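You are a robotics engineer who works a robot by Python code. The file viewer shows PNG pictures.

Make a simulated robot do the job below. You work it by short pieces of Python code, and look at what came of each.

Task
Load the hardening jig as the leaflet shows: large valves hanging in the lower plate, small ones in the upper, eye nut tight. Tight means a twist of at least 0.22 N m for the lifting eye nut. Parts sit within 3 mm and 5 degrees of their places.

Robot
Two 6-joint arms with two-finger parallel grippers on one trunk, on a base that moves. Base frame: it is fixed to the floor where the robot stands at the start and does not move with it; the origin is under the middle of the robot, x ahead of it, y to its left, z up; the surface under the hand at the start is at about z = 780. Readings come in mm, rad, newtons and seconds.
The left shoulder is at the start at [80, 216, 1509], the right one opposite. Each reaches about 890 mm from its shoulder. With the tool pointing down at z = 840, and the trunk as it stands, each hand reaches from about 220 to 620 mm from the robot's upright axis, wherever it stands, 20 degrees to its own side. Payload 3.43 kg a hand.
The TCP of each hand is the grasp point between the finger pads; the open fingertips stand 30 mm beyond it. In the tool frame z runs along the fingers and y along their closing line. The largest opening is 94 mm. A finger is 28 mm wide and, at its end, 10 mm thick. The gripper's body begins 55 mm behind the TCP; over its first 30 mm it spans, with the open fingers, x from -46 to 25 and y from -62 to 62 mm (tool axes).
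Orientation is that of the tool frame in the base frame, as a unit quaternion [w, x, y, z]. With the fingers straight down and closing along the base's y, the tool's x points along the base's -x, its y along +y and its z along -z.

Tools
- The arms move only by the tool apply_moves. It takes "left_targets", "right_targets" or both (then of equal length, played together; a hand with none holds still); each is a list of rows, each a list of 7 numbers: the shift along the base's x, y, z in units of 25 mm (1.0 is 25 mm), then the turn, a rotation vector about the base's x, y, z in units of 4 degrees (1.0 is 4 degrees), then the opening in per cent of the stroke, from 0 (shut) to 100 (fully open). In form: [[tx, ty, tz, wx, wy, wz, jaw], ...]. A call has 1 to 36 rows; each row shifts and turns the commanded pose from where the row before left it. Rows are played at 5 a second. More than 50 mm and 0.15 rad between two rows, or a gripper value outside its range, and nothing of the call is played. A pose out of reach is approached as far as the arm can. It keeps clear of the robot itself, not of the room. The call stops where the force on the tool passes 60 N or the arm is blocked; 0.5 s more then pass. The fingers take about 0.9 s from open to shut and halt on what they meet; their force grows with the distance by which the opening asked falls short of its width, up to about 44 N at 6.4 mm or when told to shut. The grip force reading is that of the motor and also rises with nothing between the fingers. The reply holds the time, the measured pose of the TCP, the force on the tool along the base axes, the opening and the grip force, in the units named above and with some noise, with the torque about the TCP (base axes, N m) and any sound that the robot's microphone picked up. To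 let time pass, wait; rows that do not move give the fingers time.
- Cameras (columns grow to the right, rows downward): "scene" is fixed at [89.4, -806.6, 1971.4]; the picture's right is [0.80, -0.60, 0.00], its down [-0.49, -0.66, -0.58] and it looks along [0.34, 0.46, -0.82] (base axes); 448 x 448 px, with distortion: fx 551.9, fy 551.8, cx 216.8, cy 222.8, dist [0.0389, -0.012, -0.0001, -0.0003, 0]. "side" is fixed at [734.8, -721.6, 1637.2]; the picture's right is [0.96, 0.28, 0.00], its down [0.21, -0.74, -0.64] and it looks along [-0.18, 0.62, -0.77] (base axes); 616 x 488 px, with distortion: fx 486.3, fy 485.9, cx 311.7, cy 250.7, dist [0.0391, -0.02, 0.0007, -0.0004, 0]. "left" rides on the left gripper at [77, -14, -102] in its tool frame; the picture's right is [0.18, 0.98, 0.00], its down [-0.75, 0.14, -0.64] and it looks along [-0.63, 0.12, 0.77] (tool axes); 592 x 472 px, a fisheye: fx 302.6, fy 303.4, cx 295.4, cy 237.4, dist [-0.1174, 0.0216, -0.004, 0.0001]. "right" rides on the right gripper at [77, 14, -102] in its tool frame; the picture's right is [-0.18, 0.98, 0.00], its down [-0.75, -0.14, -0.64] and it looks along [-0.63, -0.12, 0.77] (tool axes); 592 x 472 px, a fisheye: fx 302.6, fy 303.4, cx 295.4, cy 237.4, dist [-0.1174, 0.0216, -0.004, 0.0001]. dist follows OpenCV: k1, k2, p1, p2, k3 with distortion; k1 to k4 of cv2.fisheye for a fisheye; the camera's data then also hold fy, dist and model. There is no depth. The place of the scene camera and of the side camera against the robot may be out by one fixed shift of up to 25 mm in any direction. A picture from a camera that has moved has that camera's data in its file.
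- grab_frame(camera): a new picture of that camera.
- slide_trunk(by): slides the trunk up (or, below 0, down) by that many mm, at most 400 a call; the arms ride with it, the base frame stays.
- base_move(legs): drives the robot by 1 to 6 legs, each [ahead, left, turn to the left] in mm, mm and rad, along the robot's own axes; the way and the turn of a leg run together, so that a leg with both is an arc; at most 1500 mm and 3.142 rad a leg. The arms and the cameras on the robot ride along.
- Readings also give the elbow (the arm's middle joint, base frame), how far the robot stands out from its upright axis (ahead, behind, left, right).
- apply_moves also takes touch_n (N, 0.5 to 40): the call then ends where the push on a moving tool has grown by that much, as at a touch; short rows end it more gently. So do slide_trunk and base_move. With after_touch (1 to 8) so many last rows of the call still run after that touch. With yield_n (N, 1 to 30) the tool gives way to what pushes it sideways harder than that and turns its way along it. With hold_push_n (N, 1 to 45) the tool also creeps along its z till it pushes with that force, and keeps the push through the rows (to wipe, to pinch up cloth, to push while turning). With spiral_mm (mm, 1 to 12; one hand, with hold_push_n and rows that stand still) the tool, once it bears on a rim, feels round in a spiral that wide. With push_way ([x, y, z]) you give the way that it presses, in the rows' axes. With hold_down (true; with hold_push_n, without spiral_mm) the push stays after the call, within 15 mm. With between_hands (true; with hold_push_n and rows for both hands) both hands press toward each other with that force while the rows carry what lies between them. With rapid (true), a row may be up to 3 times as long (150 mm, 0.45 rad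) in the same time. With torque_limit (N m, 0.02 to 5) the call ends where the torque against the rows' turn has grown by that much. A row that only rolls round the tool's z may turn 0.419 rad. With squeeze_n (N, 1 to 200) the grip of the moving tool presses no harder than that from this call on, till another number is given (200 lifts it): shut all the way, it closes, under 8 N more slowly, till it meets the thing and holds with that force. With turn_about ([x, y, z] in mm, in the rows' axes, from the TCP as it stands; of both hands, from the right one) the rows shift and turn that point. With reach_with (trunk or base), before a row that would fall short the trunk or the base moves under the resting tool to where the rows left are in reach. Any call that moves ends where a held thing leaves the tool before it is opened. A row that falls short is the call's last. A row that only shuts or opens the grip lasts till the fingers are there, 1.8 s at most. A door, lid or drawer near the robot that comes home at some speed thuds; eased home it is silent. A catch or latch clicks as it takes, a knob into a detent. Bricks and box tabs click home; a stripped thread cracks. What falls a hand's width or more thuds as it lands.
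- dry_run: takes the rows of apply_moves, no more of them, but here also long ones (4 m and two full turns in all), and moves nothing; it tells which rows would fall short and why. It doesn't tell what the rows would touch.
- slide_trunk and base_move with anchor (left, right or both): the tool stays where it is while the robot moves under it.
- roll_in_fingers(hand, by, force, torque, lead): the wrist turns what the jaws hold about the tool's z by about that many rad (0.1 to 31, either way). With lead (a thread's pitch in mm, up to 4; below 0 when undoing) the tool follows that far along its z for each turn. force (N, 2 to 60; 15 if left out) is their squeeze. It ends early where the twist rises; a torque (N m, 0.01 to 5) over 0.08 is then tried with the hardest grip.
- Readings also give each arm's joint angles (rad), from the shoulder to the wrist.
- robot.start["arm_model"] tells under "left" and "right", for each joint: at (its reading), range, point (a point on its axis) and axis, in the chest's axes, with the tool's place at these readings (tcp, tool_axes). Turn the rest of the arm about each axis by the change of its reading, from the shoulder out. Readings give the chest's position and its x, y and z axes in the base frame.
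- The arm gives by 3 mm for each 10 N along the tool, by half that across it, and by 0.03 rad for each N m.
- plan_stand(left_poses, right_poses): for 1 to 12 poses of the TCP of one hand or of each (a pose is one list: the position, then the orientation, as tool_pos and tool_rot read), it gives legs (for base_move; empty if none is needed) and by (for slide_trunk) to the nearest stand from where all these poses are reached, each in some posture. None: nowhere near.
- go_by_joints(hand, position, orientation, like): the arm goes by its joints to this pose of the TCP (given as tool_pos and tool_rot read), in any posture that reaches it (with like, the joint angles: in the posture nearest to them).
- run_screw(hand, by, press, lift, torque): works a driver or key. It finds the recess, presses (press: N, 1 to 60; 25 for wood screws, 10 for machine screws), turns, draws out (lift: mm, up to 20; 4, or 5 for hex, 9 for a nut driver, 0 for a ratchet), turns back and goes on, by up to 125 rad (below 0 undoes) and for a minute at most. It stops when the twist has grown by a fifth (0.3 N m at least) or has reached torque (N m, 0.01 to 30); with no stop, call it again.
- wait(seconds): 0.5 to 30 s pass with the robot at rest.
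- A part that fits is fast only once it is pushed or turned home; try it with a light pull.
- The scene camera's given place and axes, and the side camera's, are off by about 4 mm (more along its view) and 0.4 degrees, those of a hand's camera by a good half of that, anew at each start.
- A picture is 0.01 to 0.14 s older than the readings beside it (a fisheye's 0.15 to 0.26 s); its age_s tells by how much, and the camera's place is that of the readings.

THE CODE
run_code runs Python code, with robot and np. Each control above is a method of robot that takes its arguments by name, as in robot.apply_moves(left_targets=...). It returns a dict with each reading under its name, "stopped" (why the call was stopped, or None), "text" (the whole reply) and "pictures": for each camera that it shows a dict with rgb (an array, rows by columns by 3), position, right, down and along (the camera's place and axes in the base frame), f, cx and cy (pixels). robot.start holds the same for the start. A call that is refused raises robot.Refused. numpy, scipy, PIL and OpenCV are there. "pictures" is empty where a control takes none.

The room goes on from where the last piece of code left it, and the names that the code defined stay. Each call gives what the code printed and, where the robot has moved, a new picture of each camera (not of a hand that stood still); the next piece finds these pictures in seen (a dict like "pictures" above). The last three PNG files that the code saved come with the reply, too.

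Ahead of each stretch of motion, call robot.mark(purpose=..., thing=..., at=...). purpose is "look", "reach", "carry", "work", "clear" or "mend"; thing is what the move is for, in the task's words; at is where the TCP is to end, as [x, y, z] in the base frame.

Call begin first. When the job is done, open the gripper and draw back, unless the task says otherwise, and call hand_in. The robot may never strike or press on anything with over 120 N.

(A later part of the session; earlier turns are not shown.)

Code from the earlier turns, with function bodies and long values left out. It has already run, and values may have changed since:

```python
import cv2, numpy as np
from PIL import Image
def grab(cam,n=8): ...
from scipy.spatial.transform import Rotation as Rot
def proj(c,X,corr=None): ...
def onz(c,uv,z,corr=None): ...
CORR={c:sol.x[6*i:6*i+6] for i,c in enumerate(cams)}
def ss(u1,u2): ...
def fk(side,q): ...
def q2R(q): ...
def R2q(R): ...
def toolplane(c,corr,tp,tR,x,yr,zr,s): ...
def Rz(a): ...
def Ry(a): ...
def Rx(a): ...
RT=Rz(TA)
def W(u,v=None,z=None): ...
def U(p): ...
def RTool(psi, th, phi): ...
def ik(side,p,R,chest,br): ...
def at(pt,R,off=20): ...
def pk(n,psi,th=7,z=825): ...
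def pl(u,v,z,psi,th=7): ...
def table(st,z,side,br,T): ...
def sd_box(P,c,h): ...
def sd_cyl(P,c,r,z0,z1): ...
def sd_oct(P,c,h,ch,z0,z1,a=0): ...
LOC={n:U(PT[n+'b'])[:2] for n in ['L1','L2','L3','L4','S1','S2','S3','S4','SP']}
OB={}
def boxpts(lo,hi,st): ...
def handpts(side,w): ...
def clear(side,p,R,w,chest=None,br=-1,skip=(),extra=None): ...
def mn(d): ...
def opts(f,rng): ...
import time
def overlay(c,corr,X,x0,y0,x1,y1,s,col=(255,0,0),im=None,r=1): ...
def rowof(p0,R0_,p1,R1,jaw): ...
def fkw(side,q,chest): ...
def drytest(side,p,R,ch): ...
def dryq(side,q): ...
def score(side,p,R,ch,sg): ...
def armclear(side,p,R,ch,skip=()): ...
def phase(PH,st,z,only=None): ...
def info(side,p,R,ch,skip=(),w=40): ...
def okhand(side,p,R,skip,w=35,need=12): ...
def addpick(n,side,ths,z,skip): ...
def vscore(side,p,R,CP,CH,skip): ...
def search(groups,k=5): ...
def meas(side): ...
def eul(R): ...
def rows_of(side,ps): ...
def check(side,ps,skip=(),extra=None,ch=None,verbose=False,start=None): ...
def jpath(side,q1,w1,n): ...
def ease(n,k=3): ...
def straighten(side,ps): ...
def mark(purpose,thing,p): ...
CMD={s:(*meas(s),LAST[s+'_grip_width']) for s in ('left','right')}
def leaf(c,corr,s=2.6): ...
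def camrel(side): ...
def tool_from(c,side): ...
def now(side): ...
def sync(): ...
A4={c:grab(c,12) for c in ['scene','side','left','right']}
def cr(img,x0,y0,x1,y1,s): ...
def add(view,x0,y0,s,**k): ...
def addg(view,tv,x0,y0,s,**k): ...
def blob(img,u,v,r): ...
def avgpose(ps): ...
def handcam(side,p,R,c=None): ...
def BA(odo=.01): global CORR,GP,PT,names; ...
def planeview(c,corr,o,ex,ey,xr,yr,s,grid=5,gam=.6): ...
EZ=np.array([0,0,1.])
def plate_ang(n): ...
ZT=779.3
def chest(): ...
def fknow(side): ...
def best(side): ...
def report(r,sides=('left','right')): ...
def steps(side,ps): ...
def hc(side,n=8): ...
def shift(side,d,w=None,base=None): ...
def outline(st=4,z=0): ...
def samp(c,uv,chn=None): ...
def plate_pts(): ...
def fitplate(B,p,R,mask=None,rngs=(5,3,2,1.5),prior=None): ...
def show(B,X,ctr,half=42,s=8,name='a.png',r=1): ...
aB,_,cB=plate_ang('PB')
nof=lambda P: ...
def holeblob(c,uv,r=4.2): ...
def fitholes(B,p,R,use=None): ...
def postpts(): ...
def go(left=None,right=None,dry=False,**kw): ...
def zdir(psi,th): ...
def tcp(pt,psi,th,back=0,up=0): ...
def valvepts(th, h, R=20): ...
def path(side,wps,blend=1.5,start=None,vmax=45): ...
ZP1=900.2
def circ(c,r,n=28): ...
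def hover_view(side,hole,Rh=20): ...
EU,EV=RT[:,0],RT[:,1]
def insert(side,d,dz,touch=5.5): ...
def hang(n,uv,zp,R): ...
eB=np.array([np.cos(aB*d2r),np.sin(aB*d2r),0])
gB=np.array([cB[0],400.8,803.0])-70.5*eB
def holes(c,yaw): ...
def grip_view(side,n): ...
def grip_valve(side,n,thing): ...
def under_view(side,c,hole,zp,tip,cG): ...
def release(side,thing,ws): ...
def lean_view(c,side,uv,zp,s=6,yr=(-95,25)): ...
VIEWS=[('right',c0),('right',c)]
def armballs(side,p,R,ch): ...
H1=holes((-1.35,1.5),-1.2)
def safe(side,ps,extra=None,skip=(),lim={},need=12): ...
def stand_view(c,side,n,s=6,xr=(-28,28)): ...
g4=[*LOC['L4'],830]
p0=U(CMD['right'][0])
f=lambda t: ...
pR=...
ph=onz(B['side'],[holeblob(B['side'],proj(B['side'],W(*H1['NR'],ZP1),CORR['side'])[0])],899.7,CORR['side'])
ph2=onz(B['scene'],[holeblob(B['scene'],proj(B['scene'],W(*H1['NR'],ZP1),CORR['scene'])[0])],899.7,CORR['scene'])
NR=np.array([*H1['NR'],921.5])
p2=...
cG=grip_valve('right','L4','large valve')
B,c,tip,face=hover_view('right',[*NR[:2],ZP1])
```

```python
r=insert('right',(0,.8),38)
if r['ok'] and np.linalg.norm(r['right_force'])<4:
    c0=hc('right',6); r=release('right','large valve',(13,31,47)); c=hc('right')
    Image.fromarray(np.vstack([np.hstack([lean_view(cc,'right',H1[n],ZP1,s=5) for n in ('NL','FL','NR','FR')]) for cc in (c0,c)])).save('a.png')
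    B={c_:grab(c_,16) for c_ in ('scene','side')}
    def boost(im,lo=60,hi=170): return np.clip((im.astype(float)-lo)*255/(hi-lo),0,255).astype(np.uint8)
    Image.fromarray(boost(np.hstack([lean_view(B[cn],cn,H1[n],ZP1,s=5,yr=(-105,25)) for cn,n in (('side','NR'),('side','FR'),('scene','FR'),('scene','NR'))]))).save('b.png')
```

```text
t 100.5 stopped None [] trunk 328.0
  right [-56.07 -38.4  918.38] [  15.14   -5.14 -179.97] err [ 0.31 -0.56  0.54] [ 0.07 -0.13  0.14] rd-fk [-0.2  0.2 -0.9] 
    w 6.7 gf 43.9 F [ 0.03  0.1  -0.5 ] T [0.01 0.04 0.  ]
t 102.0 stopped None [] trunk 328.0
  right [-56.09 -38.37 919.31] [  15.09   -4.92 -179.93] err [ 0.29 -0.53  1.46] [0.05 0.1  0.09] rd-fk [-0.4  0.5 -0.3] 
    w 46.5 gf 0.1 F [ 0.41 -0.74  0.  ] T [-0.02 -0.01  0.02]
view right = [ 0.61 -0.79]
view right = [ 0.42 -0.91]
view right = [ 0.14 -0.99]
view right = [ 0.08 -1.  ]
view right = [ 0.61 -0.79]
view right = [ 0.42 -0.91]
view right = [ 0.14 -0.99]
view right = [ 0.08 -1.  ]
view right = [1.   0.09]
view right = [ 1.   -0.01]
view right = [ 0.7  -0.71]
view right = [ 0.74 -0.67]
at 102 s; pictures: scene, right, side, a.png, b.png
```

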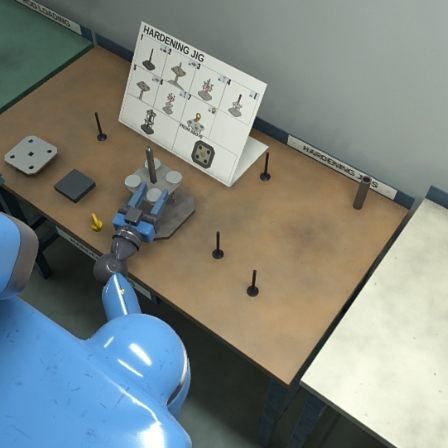

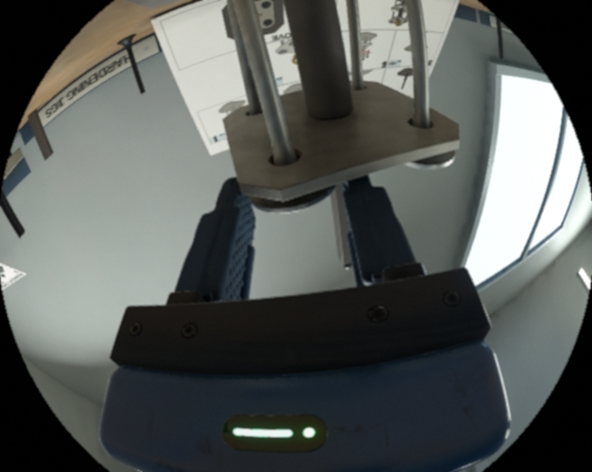

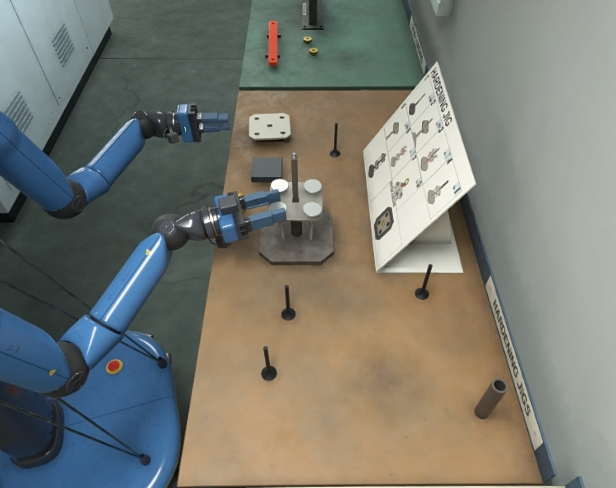

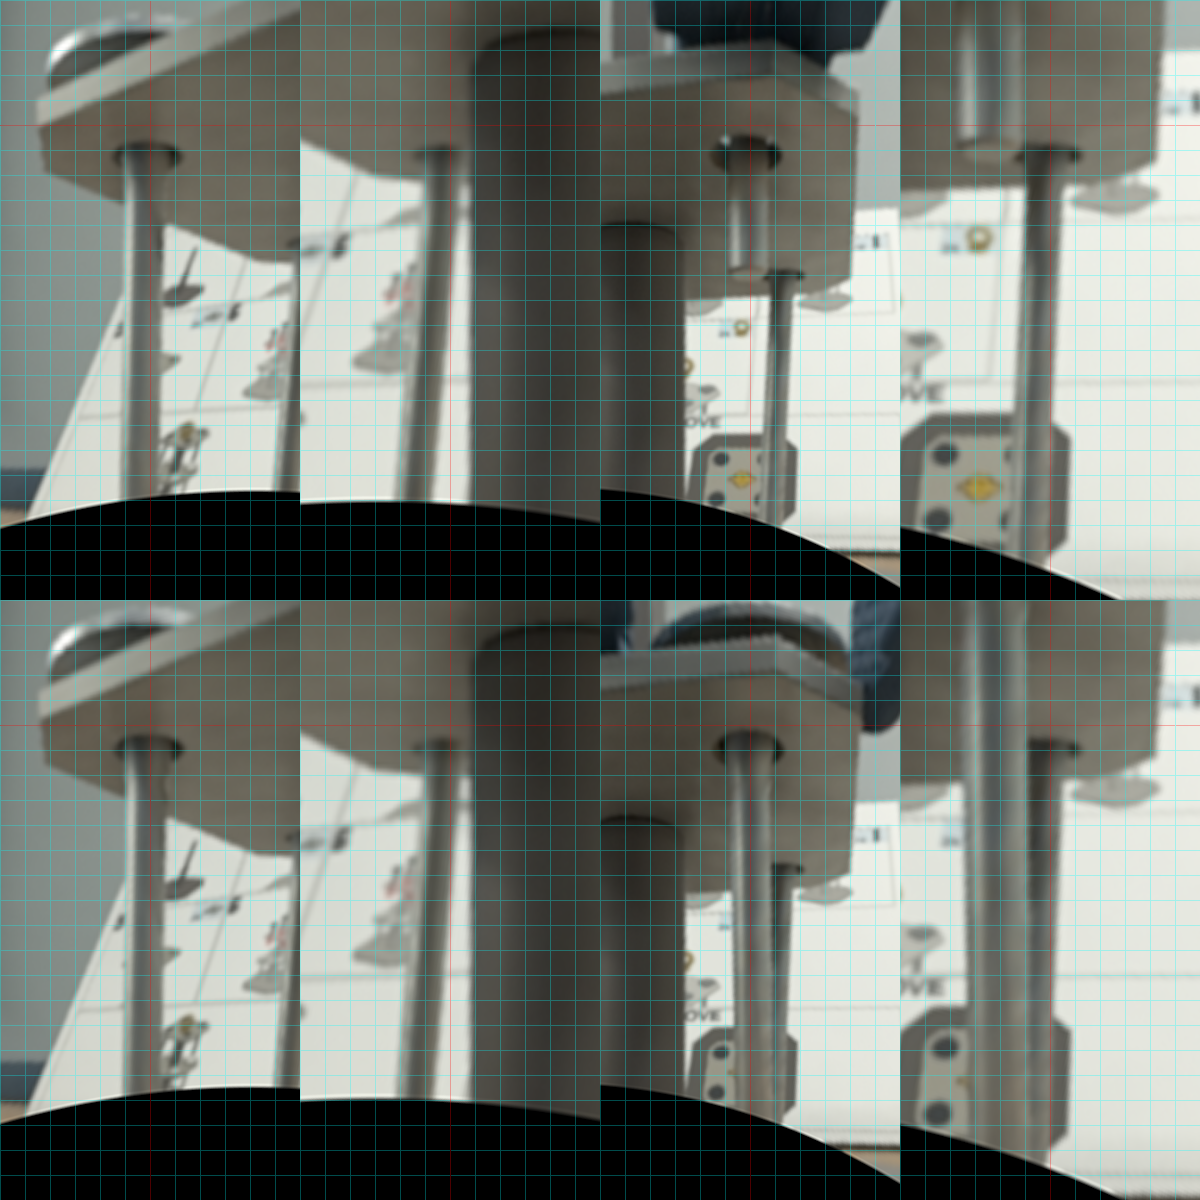

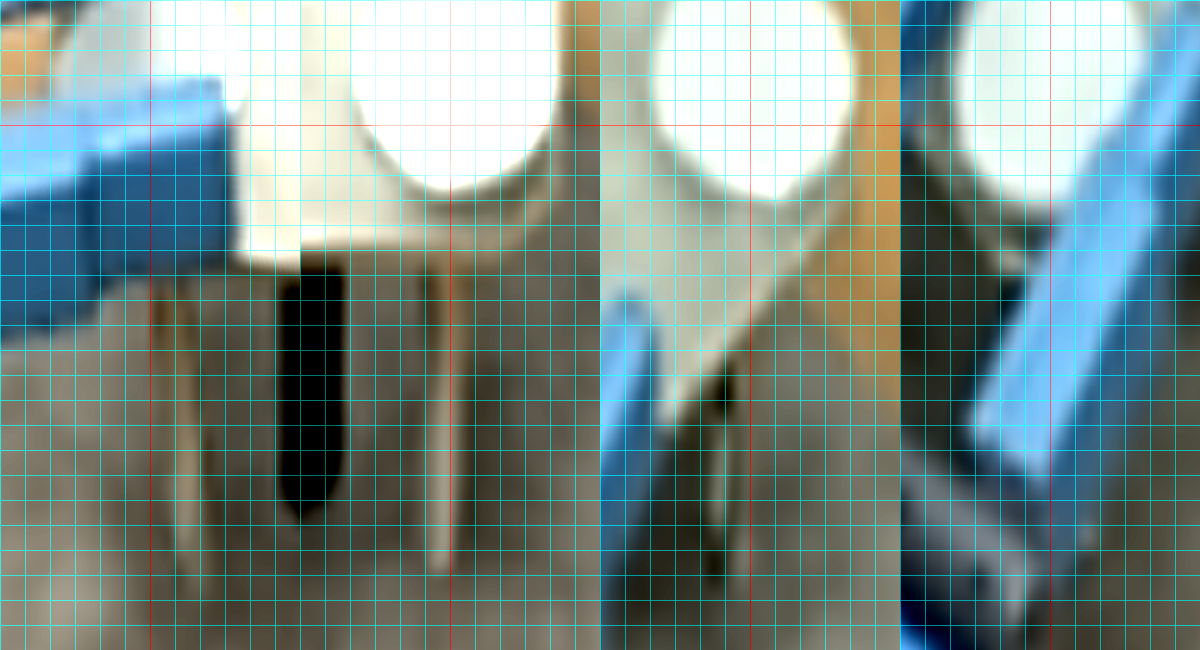

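```python
hang('vNR',H1['NR'],ZP1,20); ch=chest()
def top3(d,k=4): return [(a,round(v)) for a,v in sorted(d.items(),key=lambda x:x[1])[:k]]
for n,side,rng in (('NR','right',(15,45,60,72)),('FR','right',(55,65,75)),('FL','left',(-56,-66,-76))):
    for a in rng:
        for th,z in ((20,848),(26,836),(32,826)):
            p,R=W(tcp([*H1[n],z],a,th)),RTool(a,th,180)
            print(n,a,th,*info(side,p,R,ch,[],26)[:3],top3(clear(side,p,R,26,skip=['v'+n])))
```

```text
NR 15 20 [-39.   8. 106. -46. -60.  44.] 471 ('table', 102) [('table', 14), ('post', 17), ('plate1', 23), ('base', 39)]
NR 15 26 [-38.  10. 106. -40. -65.  40.] 471 ('table', 102) [('post', 16), ('table', 16), ('plate1', 25), ('base', 26)]
NR 15 32 [-37.  12. 105. -35. -70.  37.] 473 ('table', 101) [('post', 15), ('base', 16), ('plate1', 16), ('table', 22)]
NR 45 20 [-23.   3. 112.   6. -46.  -6.] 442 ('table', 78) [('table', 14), ('plate1', 22), ('post', 25), ('base', 39)]
NR 45 26 [-23.   5. 112.   5. -53.  -5.] 444 ('table', 79) [('table', 16), ('post', 24), ('base', 26), ('plate1', 27)]
NR 45 32 [-24.   7. 111.   4. -61.  -4.] 448 ('table', 80) [('base', 16), ('plate1', 18), ('table', 22), ('post', 23)]
NR 60 20 [-15.   6. 109.  33. -52. -32.] 454 ('table', 60) [('table', 14), ('post', 21), ('plate1', 23), ('base', 39)]
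NR 60 26 [-16.   7. 109.  29. -59. -29.] 456 ('table', 62) [('table', 16), ('post', 20), ('plate1', 24), ('base', 26)]
NR 60 32 [-16.   9. 108.  25. -65. -26.] 459 ('table', 64) [('plate1', 15), ('base', 16), ('post', 19), ('table', 22)]
NR 72 20 [-10.   9. 104.  49. -62. -47.] 476 ('table', 46) [('table', 14), ('post', 16), ('plate1', 23), ('S2', 34)]
NR 72 26 [-11.  11. 104.  43. -67. -43.] 477 ('table', 48) [('post', 16), ('table', 16), ('plate1', 23), ('base', 26)]
NR 72 32 [-12.  13. 104.  38. -71. -40.] 479 ('table', 51) [('plate1', 14), ('post', 15), ('base', 16), ('table', 22)]
FR 55 20 [-12.  14.  99.  33. -49. -32.] 499 ('table', 41) [('plate1', -1), ('vNR', 8), ('post', 13), ('table', 14)]
FR 55 26 [-13.  15.  98.  28. -55. -28.] 501 ('table', 43) [('plate1', 0), ('vNR', 10), ('post', 13), ('table', 16)]
FR 55 32 [-13.  17.  97.  24. -61. -26.] 505 ('table', 44) [('plate1', 0), ('vNR', 5), ('post', 13), ('base', 16)]
FR 65 20 [ -8.  17.  95.  46. -57. -46.] 516 ('S2', 19) [('S2', 5), ('plate1', 10), ('post', 11), ('table', 14)]
FR 65 26 [ -9.  18.  94.  40. -61. -42.] 518 ('S2', 23) [('plate1', 6), ('S2', 10), ('post', 11), ('vNR', 16)]
FR 65 32 [-10.  20.  94.  35. -66. -38.] 521 ('S2', 30) [('plate1', 6), ('post', 11), ('base', 16), ('vNR', 16)]
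FR 75 20 [ -5.  21.  89.  56. -65. -56.] 539 ('S2', 10) [('S2', -1), ('post', 10), ('table', 14), ('plate1', 19)]
FR 75 26 [ -6.  22.  88.  50. -69. -53.] 540 ('S2', 14) [('S2', 3), ('post', 9), ('table', 16), ('plate1', 18)]
FR 75 32 [ -7.  23.  88.  44. -72. -49.] 542 ('S2', 19) [('S2', 3), ('post', 9), ('plate1', 11), ('base', 16)]
FL -56 20 [  6.  34.  68.  68. -84. -76.] 607 ('nut', 48) [('plate1', -2), ('vNL', 7), ('RA', 12), ('table', 14)]
FL -56 26 [  5.  34.  68.  62. -85. -74.] 604 ('nut', 48) [('plate1', 0), ('vNL', 9), ('RA', 14), ('post', 14)]
FL -56 32 [  4.  35.  69.  56. -87. -71.] 602 ('nut', 48) [('plate1', 0), ('vNL', 3), ('post', 14), ('base', 16)]
FL -66 20 [  6.  41.  54.  70. -91. -85.] 640 ('nut', 56) [('RA', 6), ('plate1', 10), ('post', 12), ('table', 14)]
FL -66 26 [  5.  41.  56.  64. -92. -83.] 636 ('nut', 55) [('plate1', 6), ('RA', 9), ('post', 12), ('vNL', 15)]
FL -66 32 [  4.  41.  57.  58. -92. -81.] 633 ('nut', 55) [('plate1', 5), ('post', 12), ('RA', 15), ('vNL', 15)]
FL -76 20 [  6.  52.  33.  69. -97. -98.] 673 ('nut', 76) [('RA', 7), ('post', 10), ('table', 14), ('plate1', 19)]
FL -76 26 [  5.  51.  37.  64. -97. -96.] 669 ('nut', 73) [('RA', 10), ('post', 10), ('table', 16), ('plate1', 18)]
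FL -76 32 [  4.  50.  41.  58. -97. -93.] 663 ('nut', 71) [('post', 10), ('plate1', 10), ('RA', 14), ('base', 16)]
at 102 s; pictures: none, as the robot has not moved
```

```python
p0=U(CMD['right'][0]); s1=[*H1['NR'],842]
pR=path('right',[(2,p0-32*zdir(15,0)+[0,0,14],[15,-4,-180],None),(3,tcp([-92,-80,910],35,6),[35,6,-180],None),(4,tcp(s1,68,22,48,14),[66,22,-180],32),(3.5,tcp(s1,70,23),[70,23,-180],None)])
safe('right',pR,lim={'vNR':1,'plate1':2,'post':8})
sF=np.array([*H1['FL'],845]); tF=lambda back,up=0: sF-33.5*zdir(-56,6)-back*zdir(-56,0)+[0,0,up]
pL=path('left',[(2,[-215,372,865],[0,1,90],None),(7,tF(50,25),[-54,6,90],None),(2.5,tF(14),[-56,6,90],None)],blend=2)
safe('left',pL,lim={'vFL':5})
mark('mend','large valves',pR[-1][0]); r=go(pL,pR)
c=hc('right'); cl=hc('left')
Image.fromarray(np.vstack([np.hstack([lean_view(cc,s,H1[n],ZP1,s=5) for n in ('NL','FL','NR','FR')]) for s,cc in (('right',c),('left',cl))])).save('a.png')
```

```text
right 15 rows; min [-43.  -8. 105. -75. -64. -43.] max [ -8.   9. 126.  44. -36.  65.] step [ 6.  4.  5. 23.  8. 20.] D 376 473 j2m 41
   hand [('vNR', 3, 0), ('plate1', 5, 0), ('table', 15, 14), ('vNL', 16, 0)] arm [('table', 49, 14)]
   max step 16.7 mm 0.138 rad
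left 14 rows; min [ 10.   9.  60.  83. -85.   3.] max [ 50.  32.  94.  86. -64.  16.] step [5. 4. 7. 2. 3. 3.] D 518 626 j2m 22
   hand [('RA', 8, 13), ('vFL', 11, 13), ('plate1', 16, 10), ('table', 19, 13)] arm [('RA', 28, 13), ('table', 43, 13), ('nut', 58, 13)]
   max step 44.8 mm 0.127 rad
Traceback (most recent call last):
  File "code66", line 7, in <module>
    safe('left',pL,lim={'vFL':5})
    ~~~~^^^^^^^^^^^^^^^^^^^^^^^^^
  File "code59", line 12, in safe
    if bad or len(ps)>36: raise RuntimeError('too close: %s, rows %d'%(bad,len(ps)))
                          ^^^^^^^^^^^^^^^^^^^^^^^^^^^^^^^^^^^^^^^^^^^^^^^^^^^^^^^^^^
RuntimeError: too close: {'RA': 8.3}, rows 14
at 102 s; pictures: none, as the robot has not moved
```

```python
pR=path('right',[(2,p0-32*zdir(15,0)+[0,0,14],[15,-4,-180],None),(3,tcp([-92,-80,910],35,8),[35,8,-180],None),(5.5,tcp(s1,68,22,48,14),[66,22,-180],32),(3.5,tcp(s1,70,23),[70,23,-180],None)])
safe('right',pR,lim={'vNR':1,'plate1':2,'post':8})
sF=np.array([*H1['FL'],849])
pL=path('left',[(2,[-215,372,865],[0,1,90],None),(9,tF(50,25),[-54,6,90],None),(2.5,tF(14),[-56,6,90],None)],blend=2)
safe('left',pL,lim={'vFL':5,'RA':10})
mark('mend','large valves',pR[-1][0]); r=go(pL,pR)
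c=hc('right'); cl=hc('left')
Image.fromarray(np.vstack([np.hstack([lean_view(cc,s,H1[n],ZP1,s=5) for n in ('NL','FL','NR','FR')]) for s,cc in (('right',c),('left',cl))])).save('a.png')
```

```text
right 16 rows; min [-43.  -8. 105. -75. -64. -43.] max [ -8.   9. 127.  44. -39.  65.] step [ 5.  4.  6. 19.  6. 16.] D 372 473 j2m 42
   hand [('vNR', 3, 0), ('plate1', 5, 0), ('table', 15, 15), ('vNL', 16, 0)] arm [('table', 49, 15)]
   max step 17.0 mm 0.131 rad
left 16 rows; min [ 10.   9.  61.  83. -85.   4.] max [ 50.  32.  94.  86. -64.  16.] step [4. 4. 5. 1. 2. 3.] D 517 624 j2m 22
   hand [('vFL', 11, 15), ('RA', 11, 15), ('plate1', 12, 12), ('table', 23, 15)] arm [('RA', 32, 15), ('table', 45, 15), ('nut', 58, 15)]
   max step 36.1 mm 0.102 rad
Traceback (most recent call last):
  File "code67", line 6, in <module>
    safe('left',pL,lim={'vFL':5,'RA':10})
    ~~~~^^^^^^^^^^^^^^^^^^^^^^^^^^^^^^^^^
  File "code59", line 12, in safe
    if bad or len(ps)>36: raise RuntimeError('too close: %s, rows %d'%(bad,len(ps)))
                          ^^^^^^^^^^^^^^^^^^^^^^^^^^^^^^^^^^^^^^^^^^^^^^^^^^^^^^^^^^
RuntimeError: too close: {'plate1': 11.9}, rows 16
at 102 s; pictures: none, as the robot has not moved
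```

```python
mark('mend','large valves',pR[-1][0]); r=go(pL,pR)
c=hc('right'); cl=hc('left')
Image.fromarray(np.vstack([np.hstack([lean_view(cc,s,H1[n],ZP1,s=5) for n in ('NL','FL','NR','FR')]) for s,cc in (('right',c),('left',cl))])).save('a.png')
```

```text
t 105.7 stopped None [] trunk 328.0
  left [  7.72  77.46 852.11] [-55.99   6.28  89.69] err [-1.22  1.5  -0.39] [0.06 0.41 0.04] rd-fk [ 0.5  0.4 -0.4] 
    w 14.6 gf 0.1 F [-0.08 -0.29 -0.6 ] T [-0.    0.03  0.  ]
  right [-44.61 -50.01 849.36] [  70.01   22.95 -179.87] err [-0.53  0.16 -0.06] [ 0.08  0.09 -0.04] rd-fk [ 0.6 -0.4 -1.2] 
    w 33.5 gf 0.0 F [-0.12 -0.07 -0.1 ] T [ 0.06 -0.02  0.01]
view right = [ 0.95 -0.3 ]
view right = [ 0.82 -0.57]
view right = [ 0.9  -0.44]
view right = [ 0.68 -0.73]
view right = [-0.71 -0.7 ]
view right = [-0.47 -0.88]
view right = [-0.89 -0.45]
view right = [-0.72 -0.7 ]
at 106 s; pictures: scene, right, left, side, a.png
```

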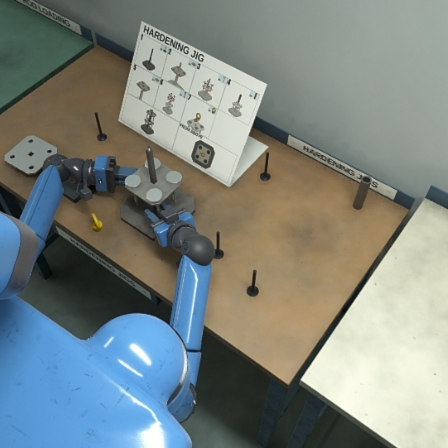

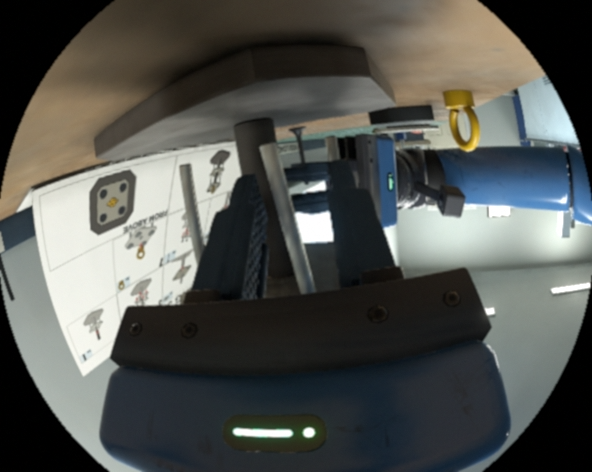

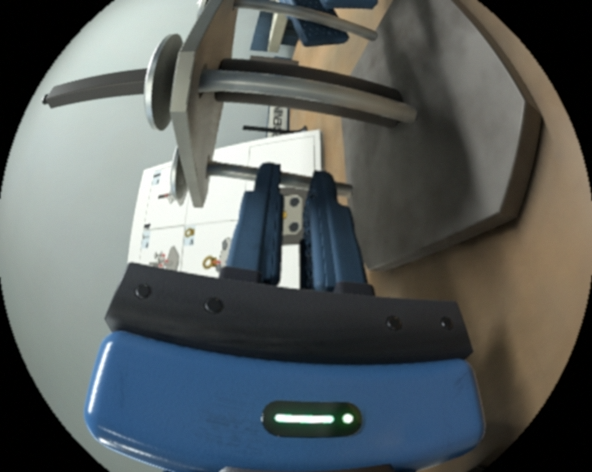

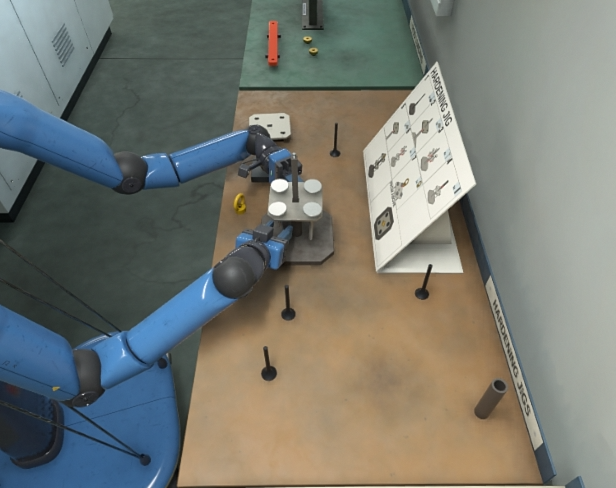

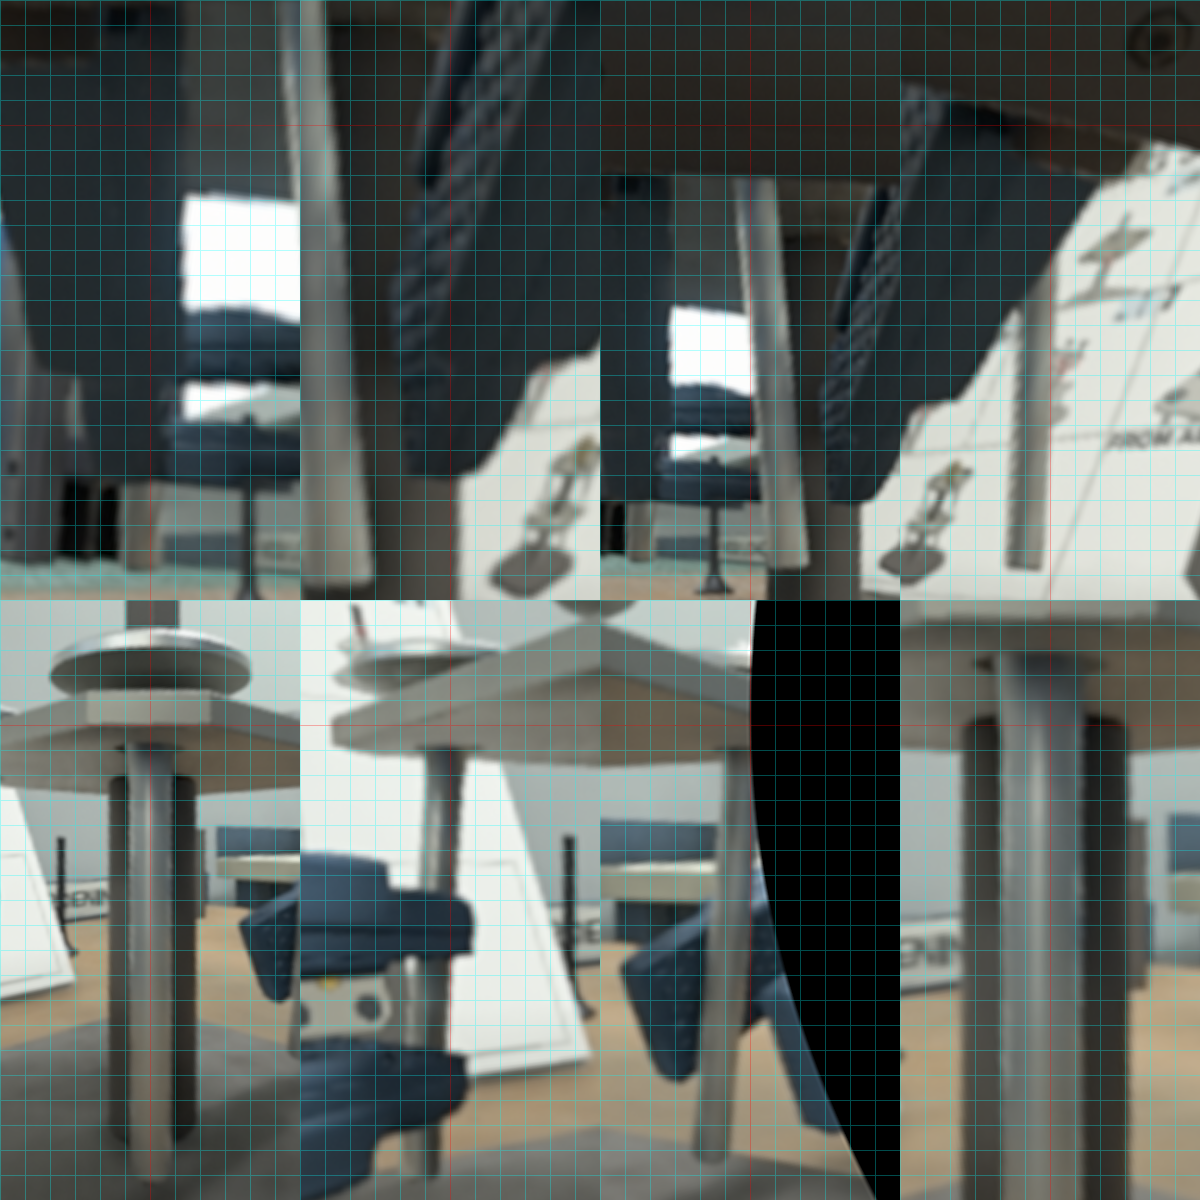

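```python
eF=zdir(-56,0); lat=np.array([-.83,-.56,0])
pL=[shift('left',eF*d+lat*l) for d,l in ((5,0),(9,0),(11.5,.6),(13.5,1.2))]
pR=[shift('right',[.4,-.15,0],w) for w in (20,12,7.6,7.6)]
mark('mend','large valves',pL[-1][0]); r=go(pL,pR)
c=hc('right'); cl=hc('left')
Image.fromarray(np.hstack([lean_view(cc,s,H1[n],ZP1,s=6) for s,cc,n in (('right',c,'NR'),('left',cl,'NR'),('left',cl,'FL'),('right',c,'FR'))])).save('a.png')
```

```text
t 107.3 stopped None [] trunk 328.0
  left [ 14.54  65.31 851.5 ] [-55.98   6.29  89.64] err [-0.95  1.21 -1.  ] [0.04 0.46 0.06] rd-fk [ 1.1 -0.1  0. ] 
    w 14.6 gf 0.0 F [ 0.23 -0.28 -0.1 ] T [-0.02  0.01  0.  ]
  right [-42.96 -50.78 849.88] [  69.94   22.9  -179.95] err [ 0.72 -0.45  0.46] [ 0.11  0.01 -0.08] rd-fk [-0.9 -0.4 -2.5] 
    w 11.9 gf 0.1 F [-0.78 -0.19  0.4 ] T [ 0.02  0.   -0.02]
view right = [ 0.9  -0.43]
view right = [-0.89 -0.45]
view right = [-0.43 -0.9 ]
view right = [ 0.69 -0.72]
at 107 s; pictures: scene, right, left, side, a.png
```

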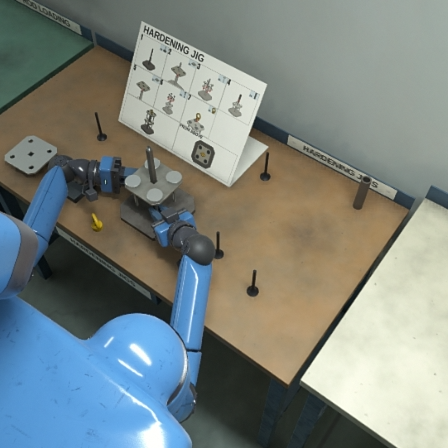

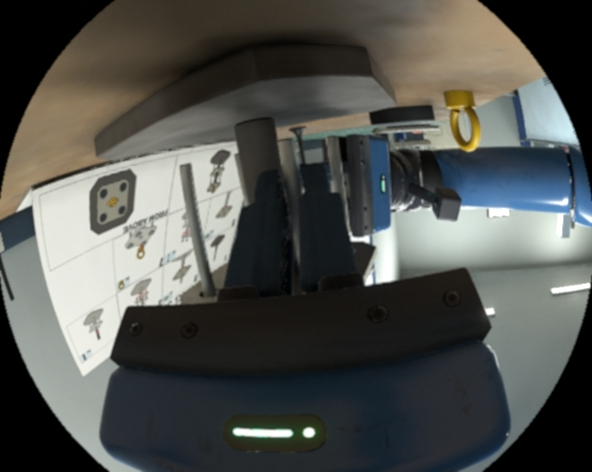

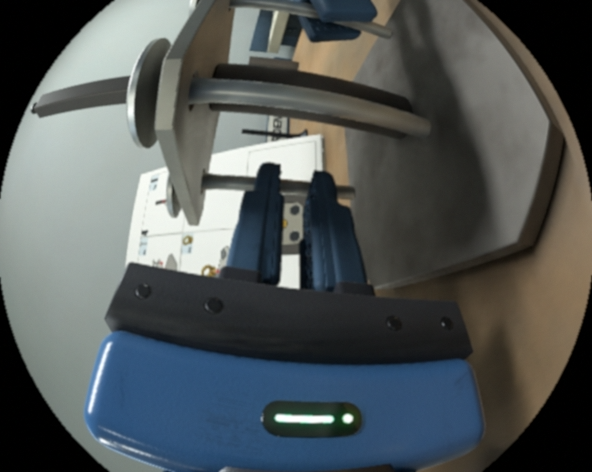

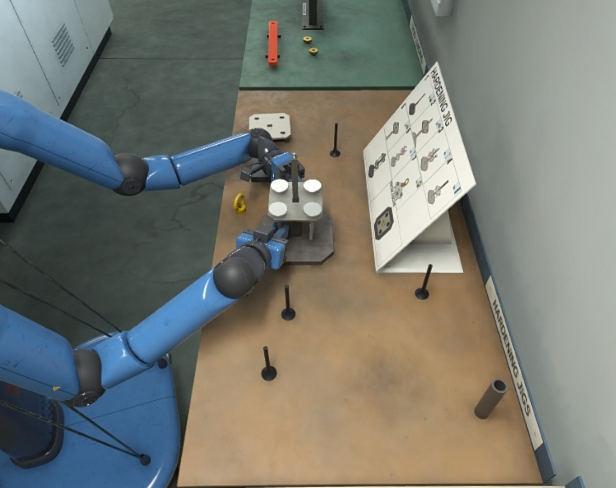

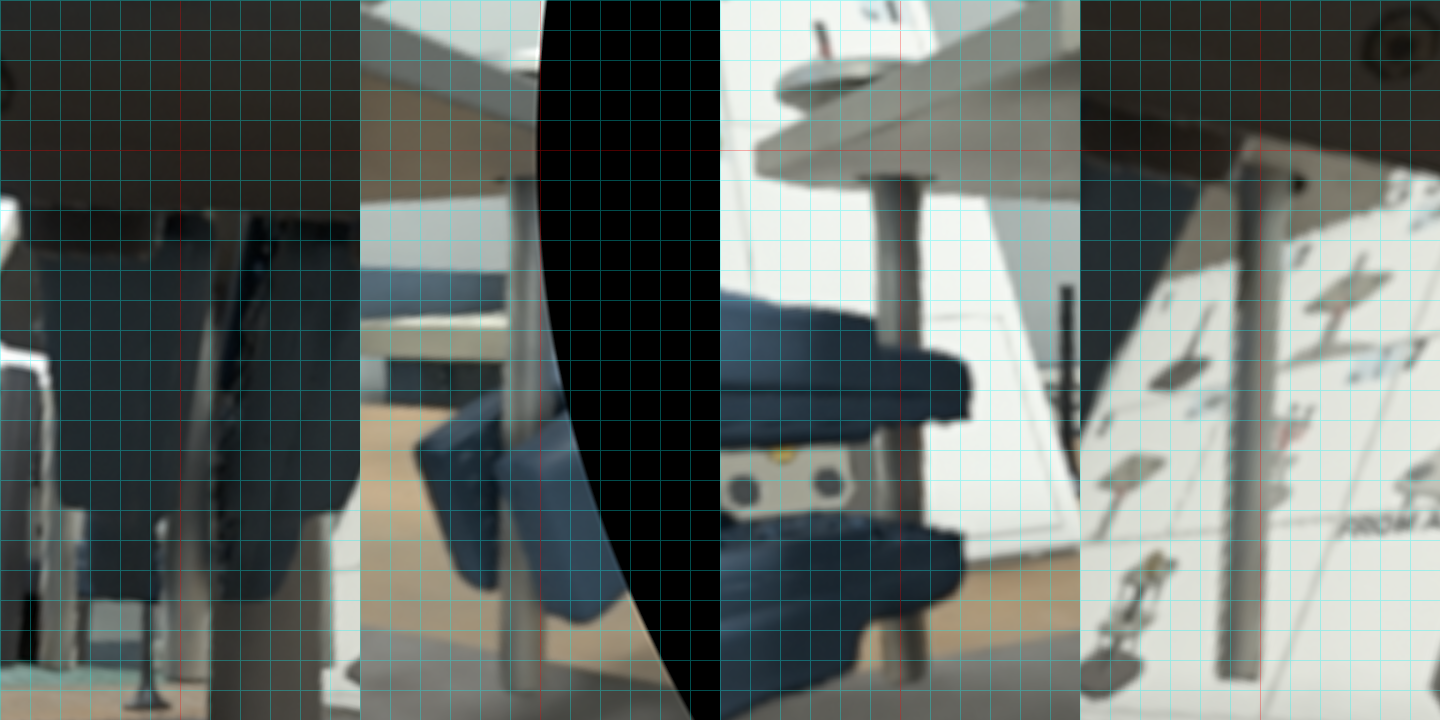

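```python
p0=U(CMD['right'][0]); s2=np.array([*H1['FR'],840]); o=shift('right',[0,0,0],26)
pR=[o]+path('right',[(2,p0-30*zdir(70,0)+[0,0,3],None,None),(3.5,tcp(s2,64,24,34,3)+[6,0,0],[64,24,-180],None),(3,tcp(s2,63,24,4),[63,24,-180],None)],start=o)
check('right',pR); steps('right',pR)
p0=U(CMD['left'][0])
pL=path('left',[(2.5,tF(55,15),[-55,6,90],None),(7,[-215,372,865],[0,1,90],None),(2,gB-60*eB+[0,0,18],[aB,0,90],None)],blend=2)
check('left',pL); steps('left',pL)
```

```text
right 11 rows; min [-11.   7.  96.  40. -65. -44.] max [ -6.  16. 109.  45. -59. -40.] step [1. 2. 3. 1. 1. 1.] D 457 510 j2m 56
   hand [('S2', 1, 7), ('vNR', 2, 4), ('vFR', 6, 8), ('plate1', 8, 10)] arm [('S2', 26, 10), ('table', 37, 10), ('S3', 58, 6)]
   max step 20.4 mm 0.030 rad
left 14 rows; min [  9.   9.  61.  83. -86.   4.] max [ 49.  32.  94.  87. -62.  15.] step [5. 4. 7. 2. 3. 4.] D 519 623 j2m 23
   hand [('vFL', 1, 0), ('RA', 14, 1), ('plate1', 18, 1), ('base', 21, 0)] arm [('RA', 32, 0), ('table', 45, 0), ('nut', 50, 0)]
   max step 44.5 mm 0.130 rad
at 107 s; pictures: none, as the robot has not moved
```

```python
p0=U(CMD['right'][0])
for th,up,ps_,th2,z2 in ((30,10,60,26,842),(32,12,60,26,846),(34,10,62,28,842),(30,16,61,24,850)):
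    s2=np.array([*H1['FR'],z2])
    pR=[o]+path('right',[(2,tcp(s1,68,th-3,28,up),[68,th-3,-180],None),(3.5,tcp([*H1['FR'],840],ps_+2,th,27,up),[ps_+2,th,-180],None),(3,tcp(s2,ps_,th2,4),[ps_,th2,-180],None)],start=o,blend=1)
    print(th,up,ps_,th2,z2); check('right',pR)
```

```text
30 10 60 26 842
right 11 rows; min [-11.   8.  98.  34. -69. -43.] max [ -8.  16. 111.  44. -59. -34.] step [1. 2. 3. 2. 3. 3.] D 446 503 j2m 57
   hand [('vNR', -3, 4), ('plate1', 2, 10), ('vFR', 8, 8), ('post', 12, 10)] arm [('S2', 38, 10), ('table', 41, 10)]
32 12 60 26 846
right 11 rows; min [-11.   9.  99.  32. -72. -43.] max [ -9.  17. 112.  44. -60. -33.] step [1. 2. 4. 3. 4. 3.] D 444 501 j2m 58
   hand [('vNR', -3, 4), ('plate1', 2, 10), ('vFR', 8, 8), ('post', 12, 10)] arm [('S2', 41, 10), ('table', 42, 10)]
34 10 62 28 842
right 11 rows; min [-11.   9.  97.  33. -74. -43.] max [ -8.  18. 112.  44. -63. -34.] step [1. 2. 4. 4. 5. 4.] D 445 506 j2m 58
   hand [('vNR', -3, 4), ('plate1', 3, 10), ('vFR', 8, 8), ('post', 12, 10)] arm [('table', 39, 10), ('S2', 39, 10)]
30 16 61 24 850
right 11 rows; min [-11.   8.  98.  35. -70. -43.] max [ -8.  17. 112.  44. -59. -35.] step [1. 2. 4. 2. 3. 3.] D 443 502 j2m 58
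   hand [('vNR', -3, 4), ('plate1', 6, 10), ('vFR', 8, 8), ('post', 12, 10)] arm [('S2', 38, 10), ('table', 41, 10)]
at 107 s; pictures: none, as the robot has not moved
```

```python
def clr_path(side,ps,extra=None,skip=(),start=None):
    out={}; q=[start or CMD[side]]+list(ps)
    for a,b in zip(q,q[1:]):
        rv=Rot.from_matrix(b[1]@a[1].T).as_rotvec()
        for t in (.5,1):
            for k,v in clear(side,a[0]+(b[0]-a[0])*t,Rot.from_rotvec(rv*t).as_matrix()@a[1],max(b[2],7),skip=skip,extra=extra).items(): out[k]=min(v,out.get(k,1e9))
    return out
def mk(x):
    return [o]+path('right',[(2.5,tcp(s1,69,x[0],x[1],x[2]),[69,x[0],-180],None),(3.5,tcp([*H1['FR'],840],x[3],x[4],x[5],x[6]),[x[3],x[4],-180],None),(3,tcp([*H1['FR'],x[9]],x[7],x[8],3),[x[7],x[8],-180],None)],start=o,blend=1)
sk=[k for k in OB if k not in ('S2','vNR','vFR','plate1','post','table','base')]
def cost(x):
    d=clr_path('right',mk(x)[1:],skip=sk,start=o); return sum(max(0,{'vNR':7,'vFR':7,'plate1':9}.get(k,13)-v)**2 for k,v in d.items())
rng=np.random.default_rng(0); x=np.array([27,38,10,63,30,27,14,63,24,846.]); bc=cost(x); t0=time.time()
while time.time()-t0<15 and bc>0:
    y=x+rng.normal(size=10)*rng.choice([.5,1.5])*(rng.random(10)<.5); cy=cost(y)
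    if cy<bc: x,bc=y,cy
print(x,bc); pR=mk(x); check('right',pR); steps('right',pR)
```

```text
[ 29.82  47.77  12.46  70.05  31.24  28.4   14.15  60.38  17.94 857.67] 0.637975820654549
right 11 rows; min [-11.   8.  98.  39. -75. -43.] max [ -6.  19. 114.  44. -52. -38.] step [1. 4. 5. 2. 8. 2.] D 433 502 j2m 57
   hand [('vFR', 7, 8), ('vNR', 8, 0), ('plate1', 9, 10), ('post', 12, 10)] arm [('S2', 32, 10), ('table', 36, 7)]
   max step 23.3 mm 0.096 rad
at 107 s; pictures: none, as the robot has not moved
```

```python
mark('mend','large valve',pR[-1][0]); r=go(pL,pR)
c=hc('right'); tp,tR=best('right'); print('plumb stem in tool',(W(*H1['FR'],850)-tp)@tR)
Image.fromarray(np.hstack([lean_view(c,'right',H1[n],ZP1,s=6) for n in ('NL','FL','NR','FR')])).save('a.png')
```

```text
t 110.6 stopped None [] trunk 328.0
  left [-214.4   393.06  820.78] [ 3.98  0.12 90.12] err [-0.87  1.73 -0.22] [ 0.11  0.13 -0.17] rd-fk [ 1.5 -0.  -0.9] 
    w 14.6 gf 0.1 F [-0.62  0.39  1.  ] T [-0.02 -0.04 -0.04]
  right [ 23.02 -53.04 864.53] [ 60.47  18.03 179.96] err [-0.46  0.53  1.01] [-0.1   0.01  0.1 ] rd-fk [-0.5 -0.2 -1.4] 
    w 25.9 gf 0.0 F [ 0.28 -0.81  1.  ] T [ 0.01 -0.02 -0.02]
plumb stem in tool [ 7.37 -0.68 24.31]
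view right = [ 1.   -0.06]
view right = [ 0.91 -0.41]
view right = [ 1.   -0.08]
view right = [ 0.81 -0.58]
at 111 s; pictures: scene, right, left, side, a.png
```

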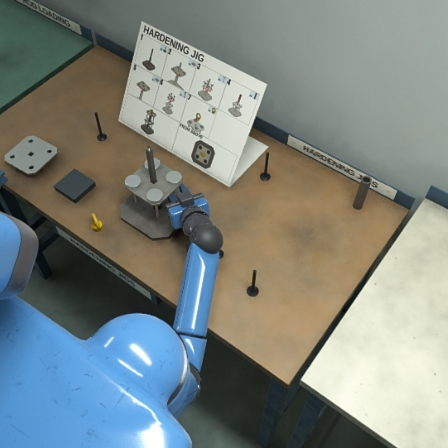

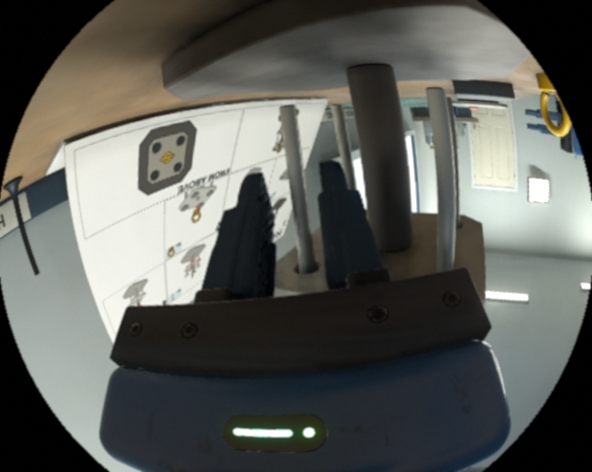

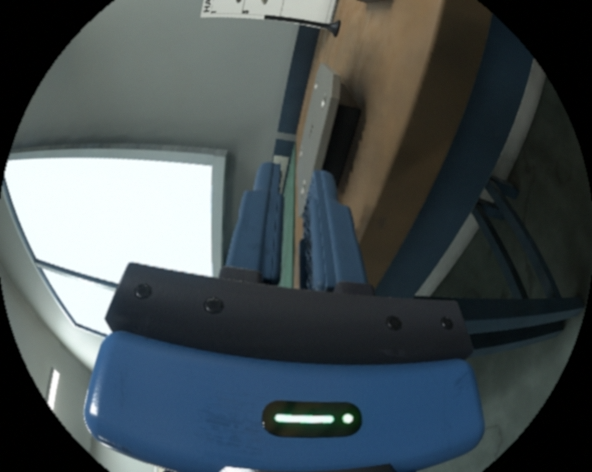

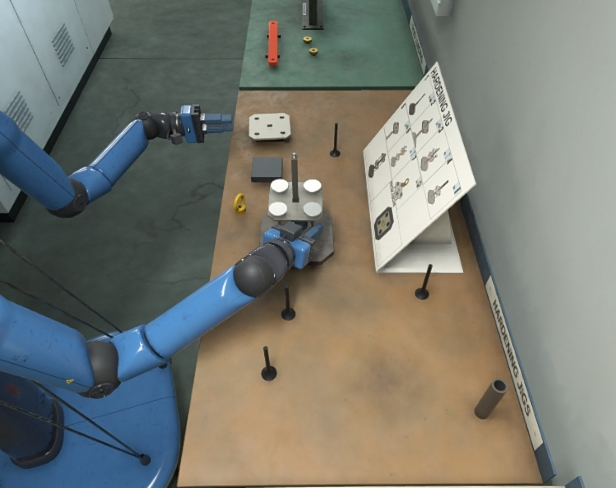

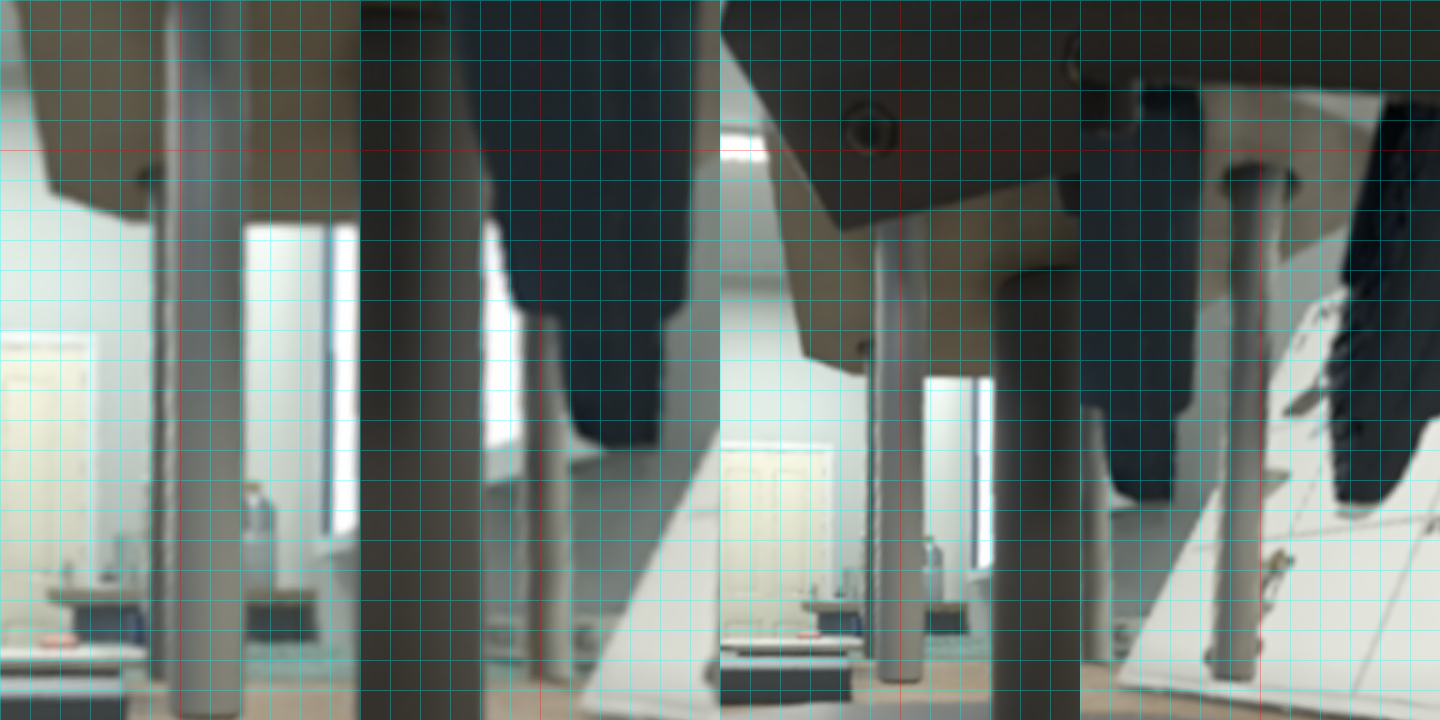

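```python
mark('mend','large valve',CMD['right'][0])
a=shift('right',[.85,-.5,0],8)
r=go(right=[a,a,a,(a[0],a[1],26)])
c=hc('right')
Image.fromarray(np.hstack([lean_view(c,'right',H1['FR'],ZP1,s=6),boost(lean_view(grab('side',16),'side',H1['FR'],ZP1,s=6))])).save('a.png')
Image.fromarray(np.hstack([planeview(A4[cn],CORR[cn],W(*LOC['SP'],889.5),-EV,EU,(-18,18),(-18,18),14,grid=3,gam=.7) for cn in ('side','scene')])).save('b.png')
gS=[*LOC['SP'],836]; p0=U(CMD['right'][0])
for a_ in (5,15,25): print(a_,info('right',W(tcp(gS,a_,25,-2)),RTool(a_,25,180),chest(),['SP'],50))
for a_ in (15,30,45): print(a_,info('right',W(tcp([0,0,1100],a_,25,-2)),RTool(a_,25,180),chest(),['SP'],50),info('right',W(tcp([0,0,957],a_,25,-2)),RTool(a_,25,180),chest(),['SP','post'],40))
```

```text
t 111.8 stopped None [] trunk 328.0
  right [ 24.34 -53.06 864.56] [ 60.41  18.02 179.9 ] err [0.02 1.01 1.04] [-0.12 -0.04  0.06] rd-fk [-0.   0.6 -1.5] 
    w 25.8 gf 0.1 F [0.7  0.63 0.  ] T [ 0.02  0.01 -0.01]
view right = [ 0.82 -0.57]
view right = [ 1.   -0.01]
5 (array([ 19.,  44.,  50.,  13., -30., -14.]), 647, ('S3', 43), ('table', 14))
15 (array([ 22.,  46.,  46.,  34., -33., -39.]), 655, ('S3', 65), ('table', 14))
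25 (array([ 25.,  51.,  36.,  52., -39., -60.]), 669, ('table2', 64), ('table', 14))
15 (array([-37.,  41., 110., -35., -92.,  17.]), 452, ('table', 122), ('post', 60)) (array([-37.,  25., 106., -36., -76.,  29.]), 470, ('table', 104), ('vFR', 28))
30 (array([-31.,  39., 116., -16., -91.,   7.]), 427, ('table', 105), ('post', 60)) (array([-31.,  22., 111., -17., -71.,  14.]), 446, ('table', 93), ('vFR', 27))
45 (array([-24.,  39., 117.,   4., -91.,  -2.]), 421, ('table', 92), ('post', 60)) (array([-24.,  21., 113.,   4., -69.,  -3.]), 440, ('table', 79), ('vFR', 27))
at 112 s; pictures: scene, side, a.png, b.png
```

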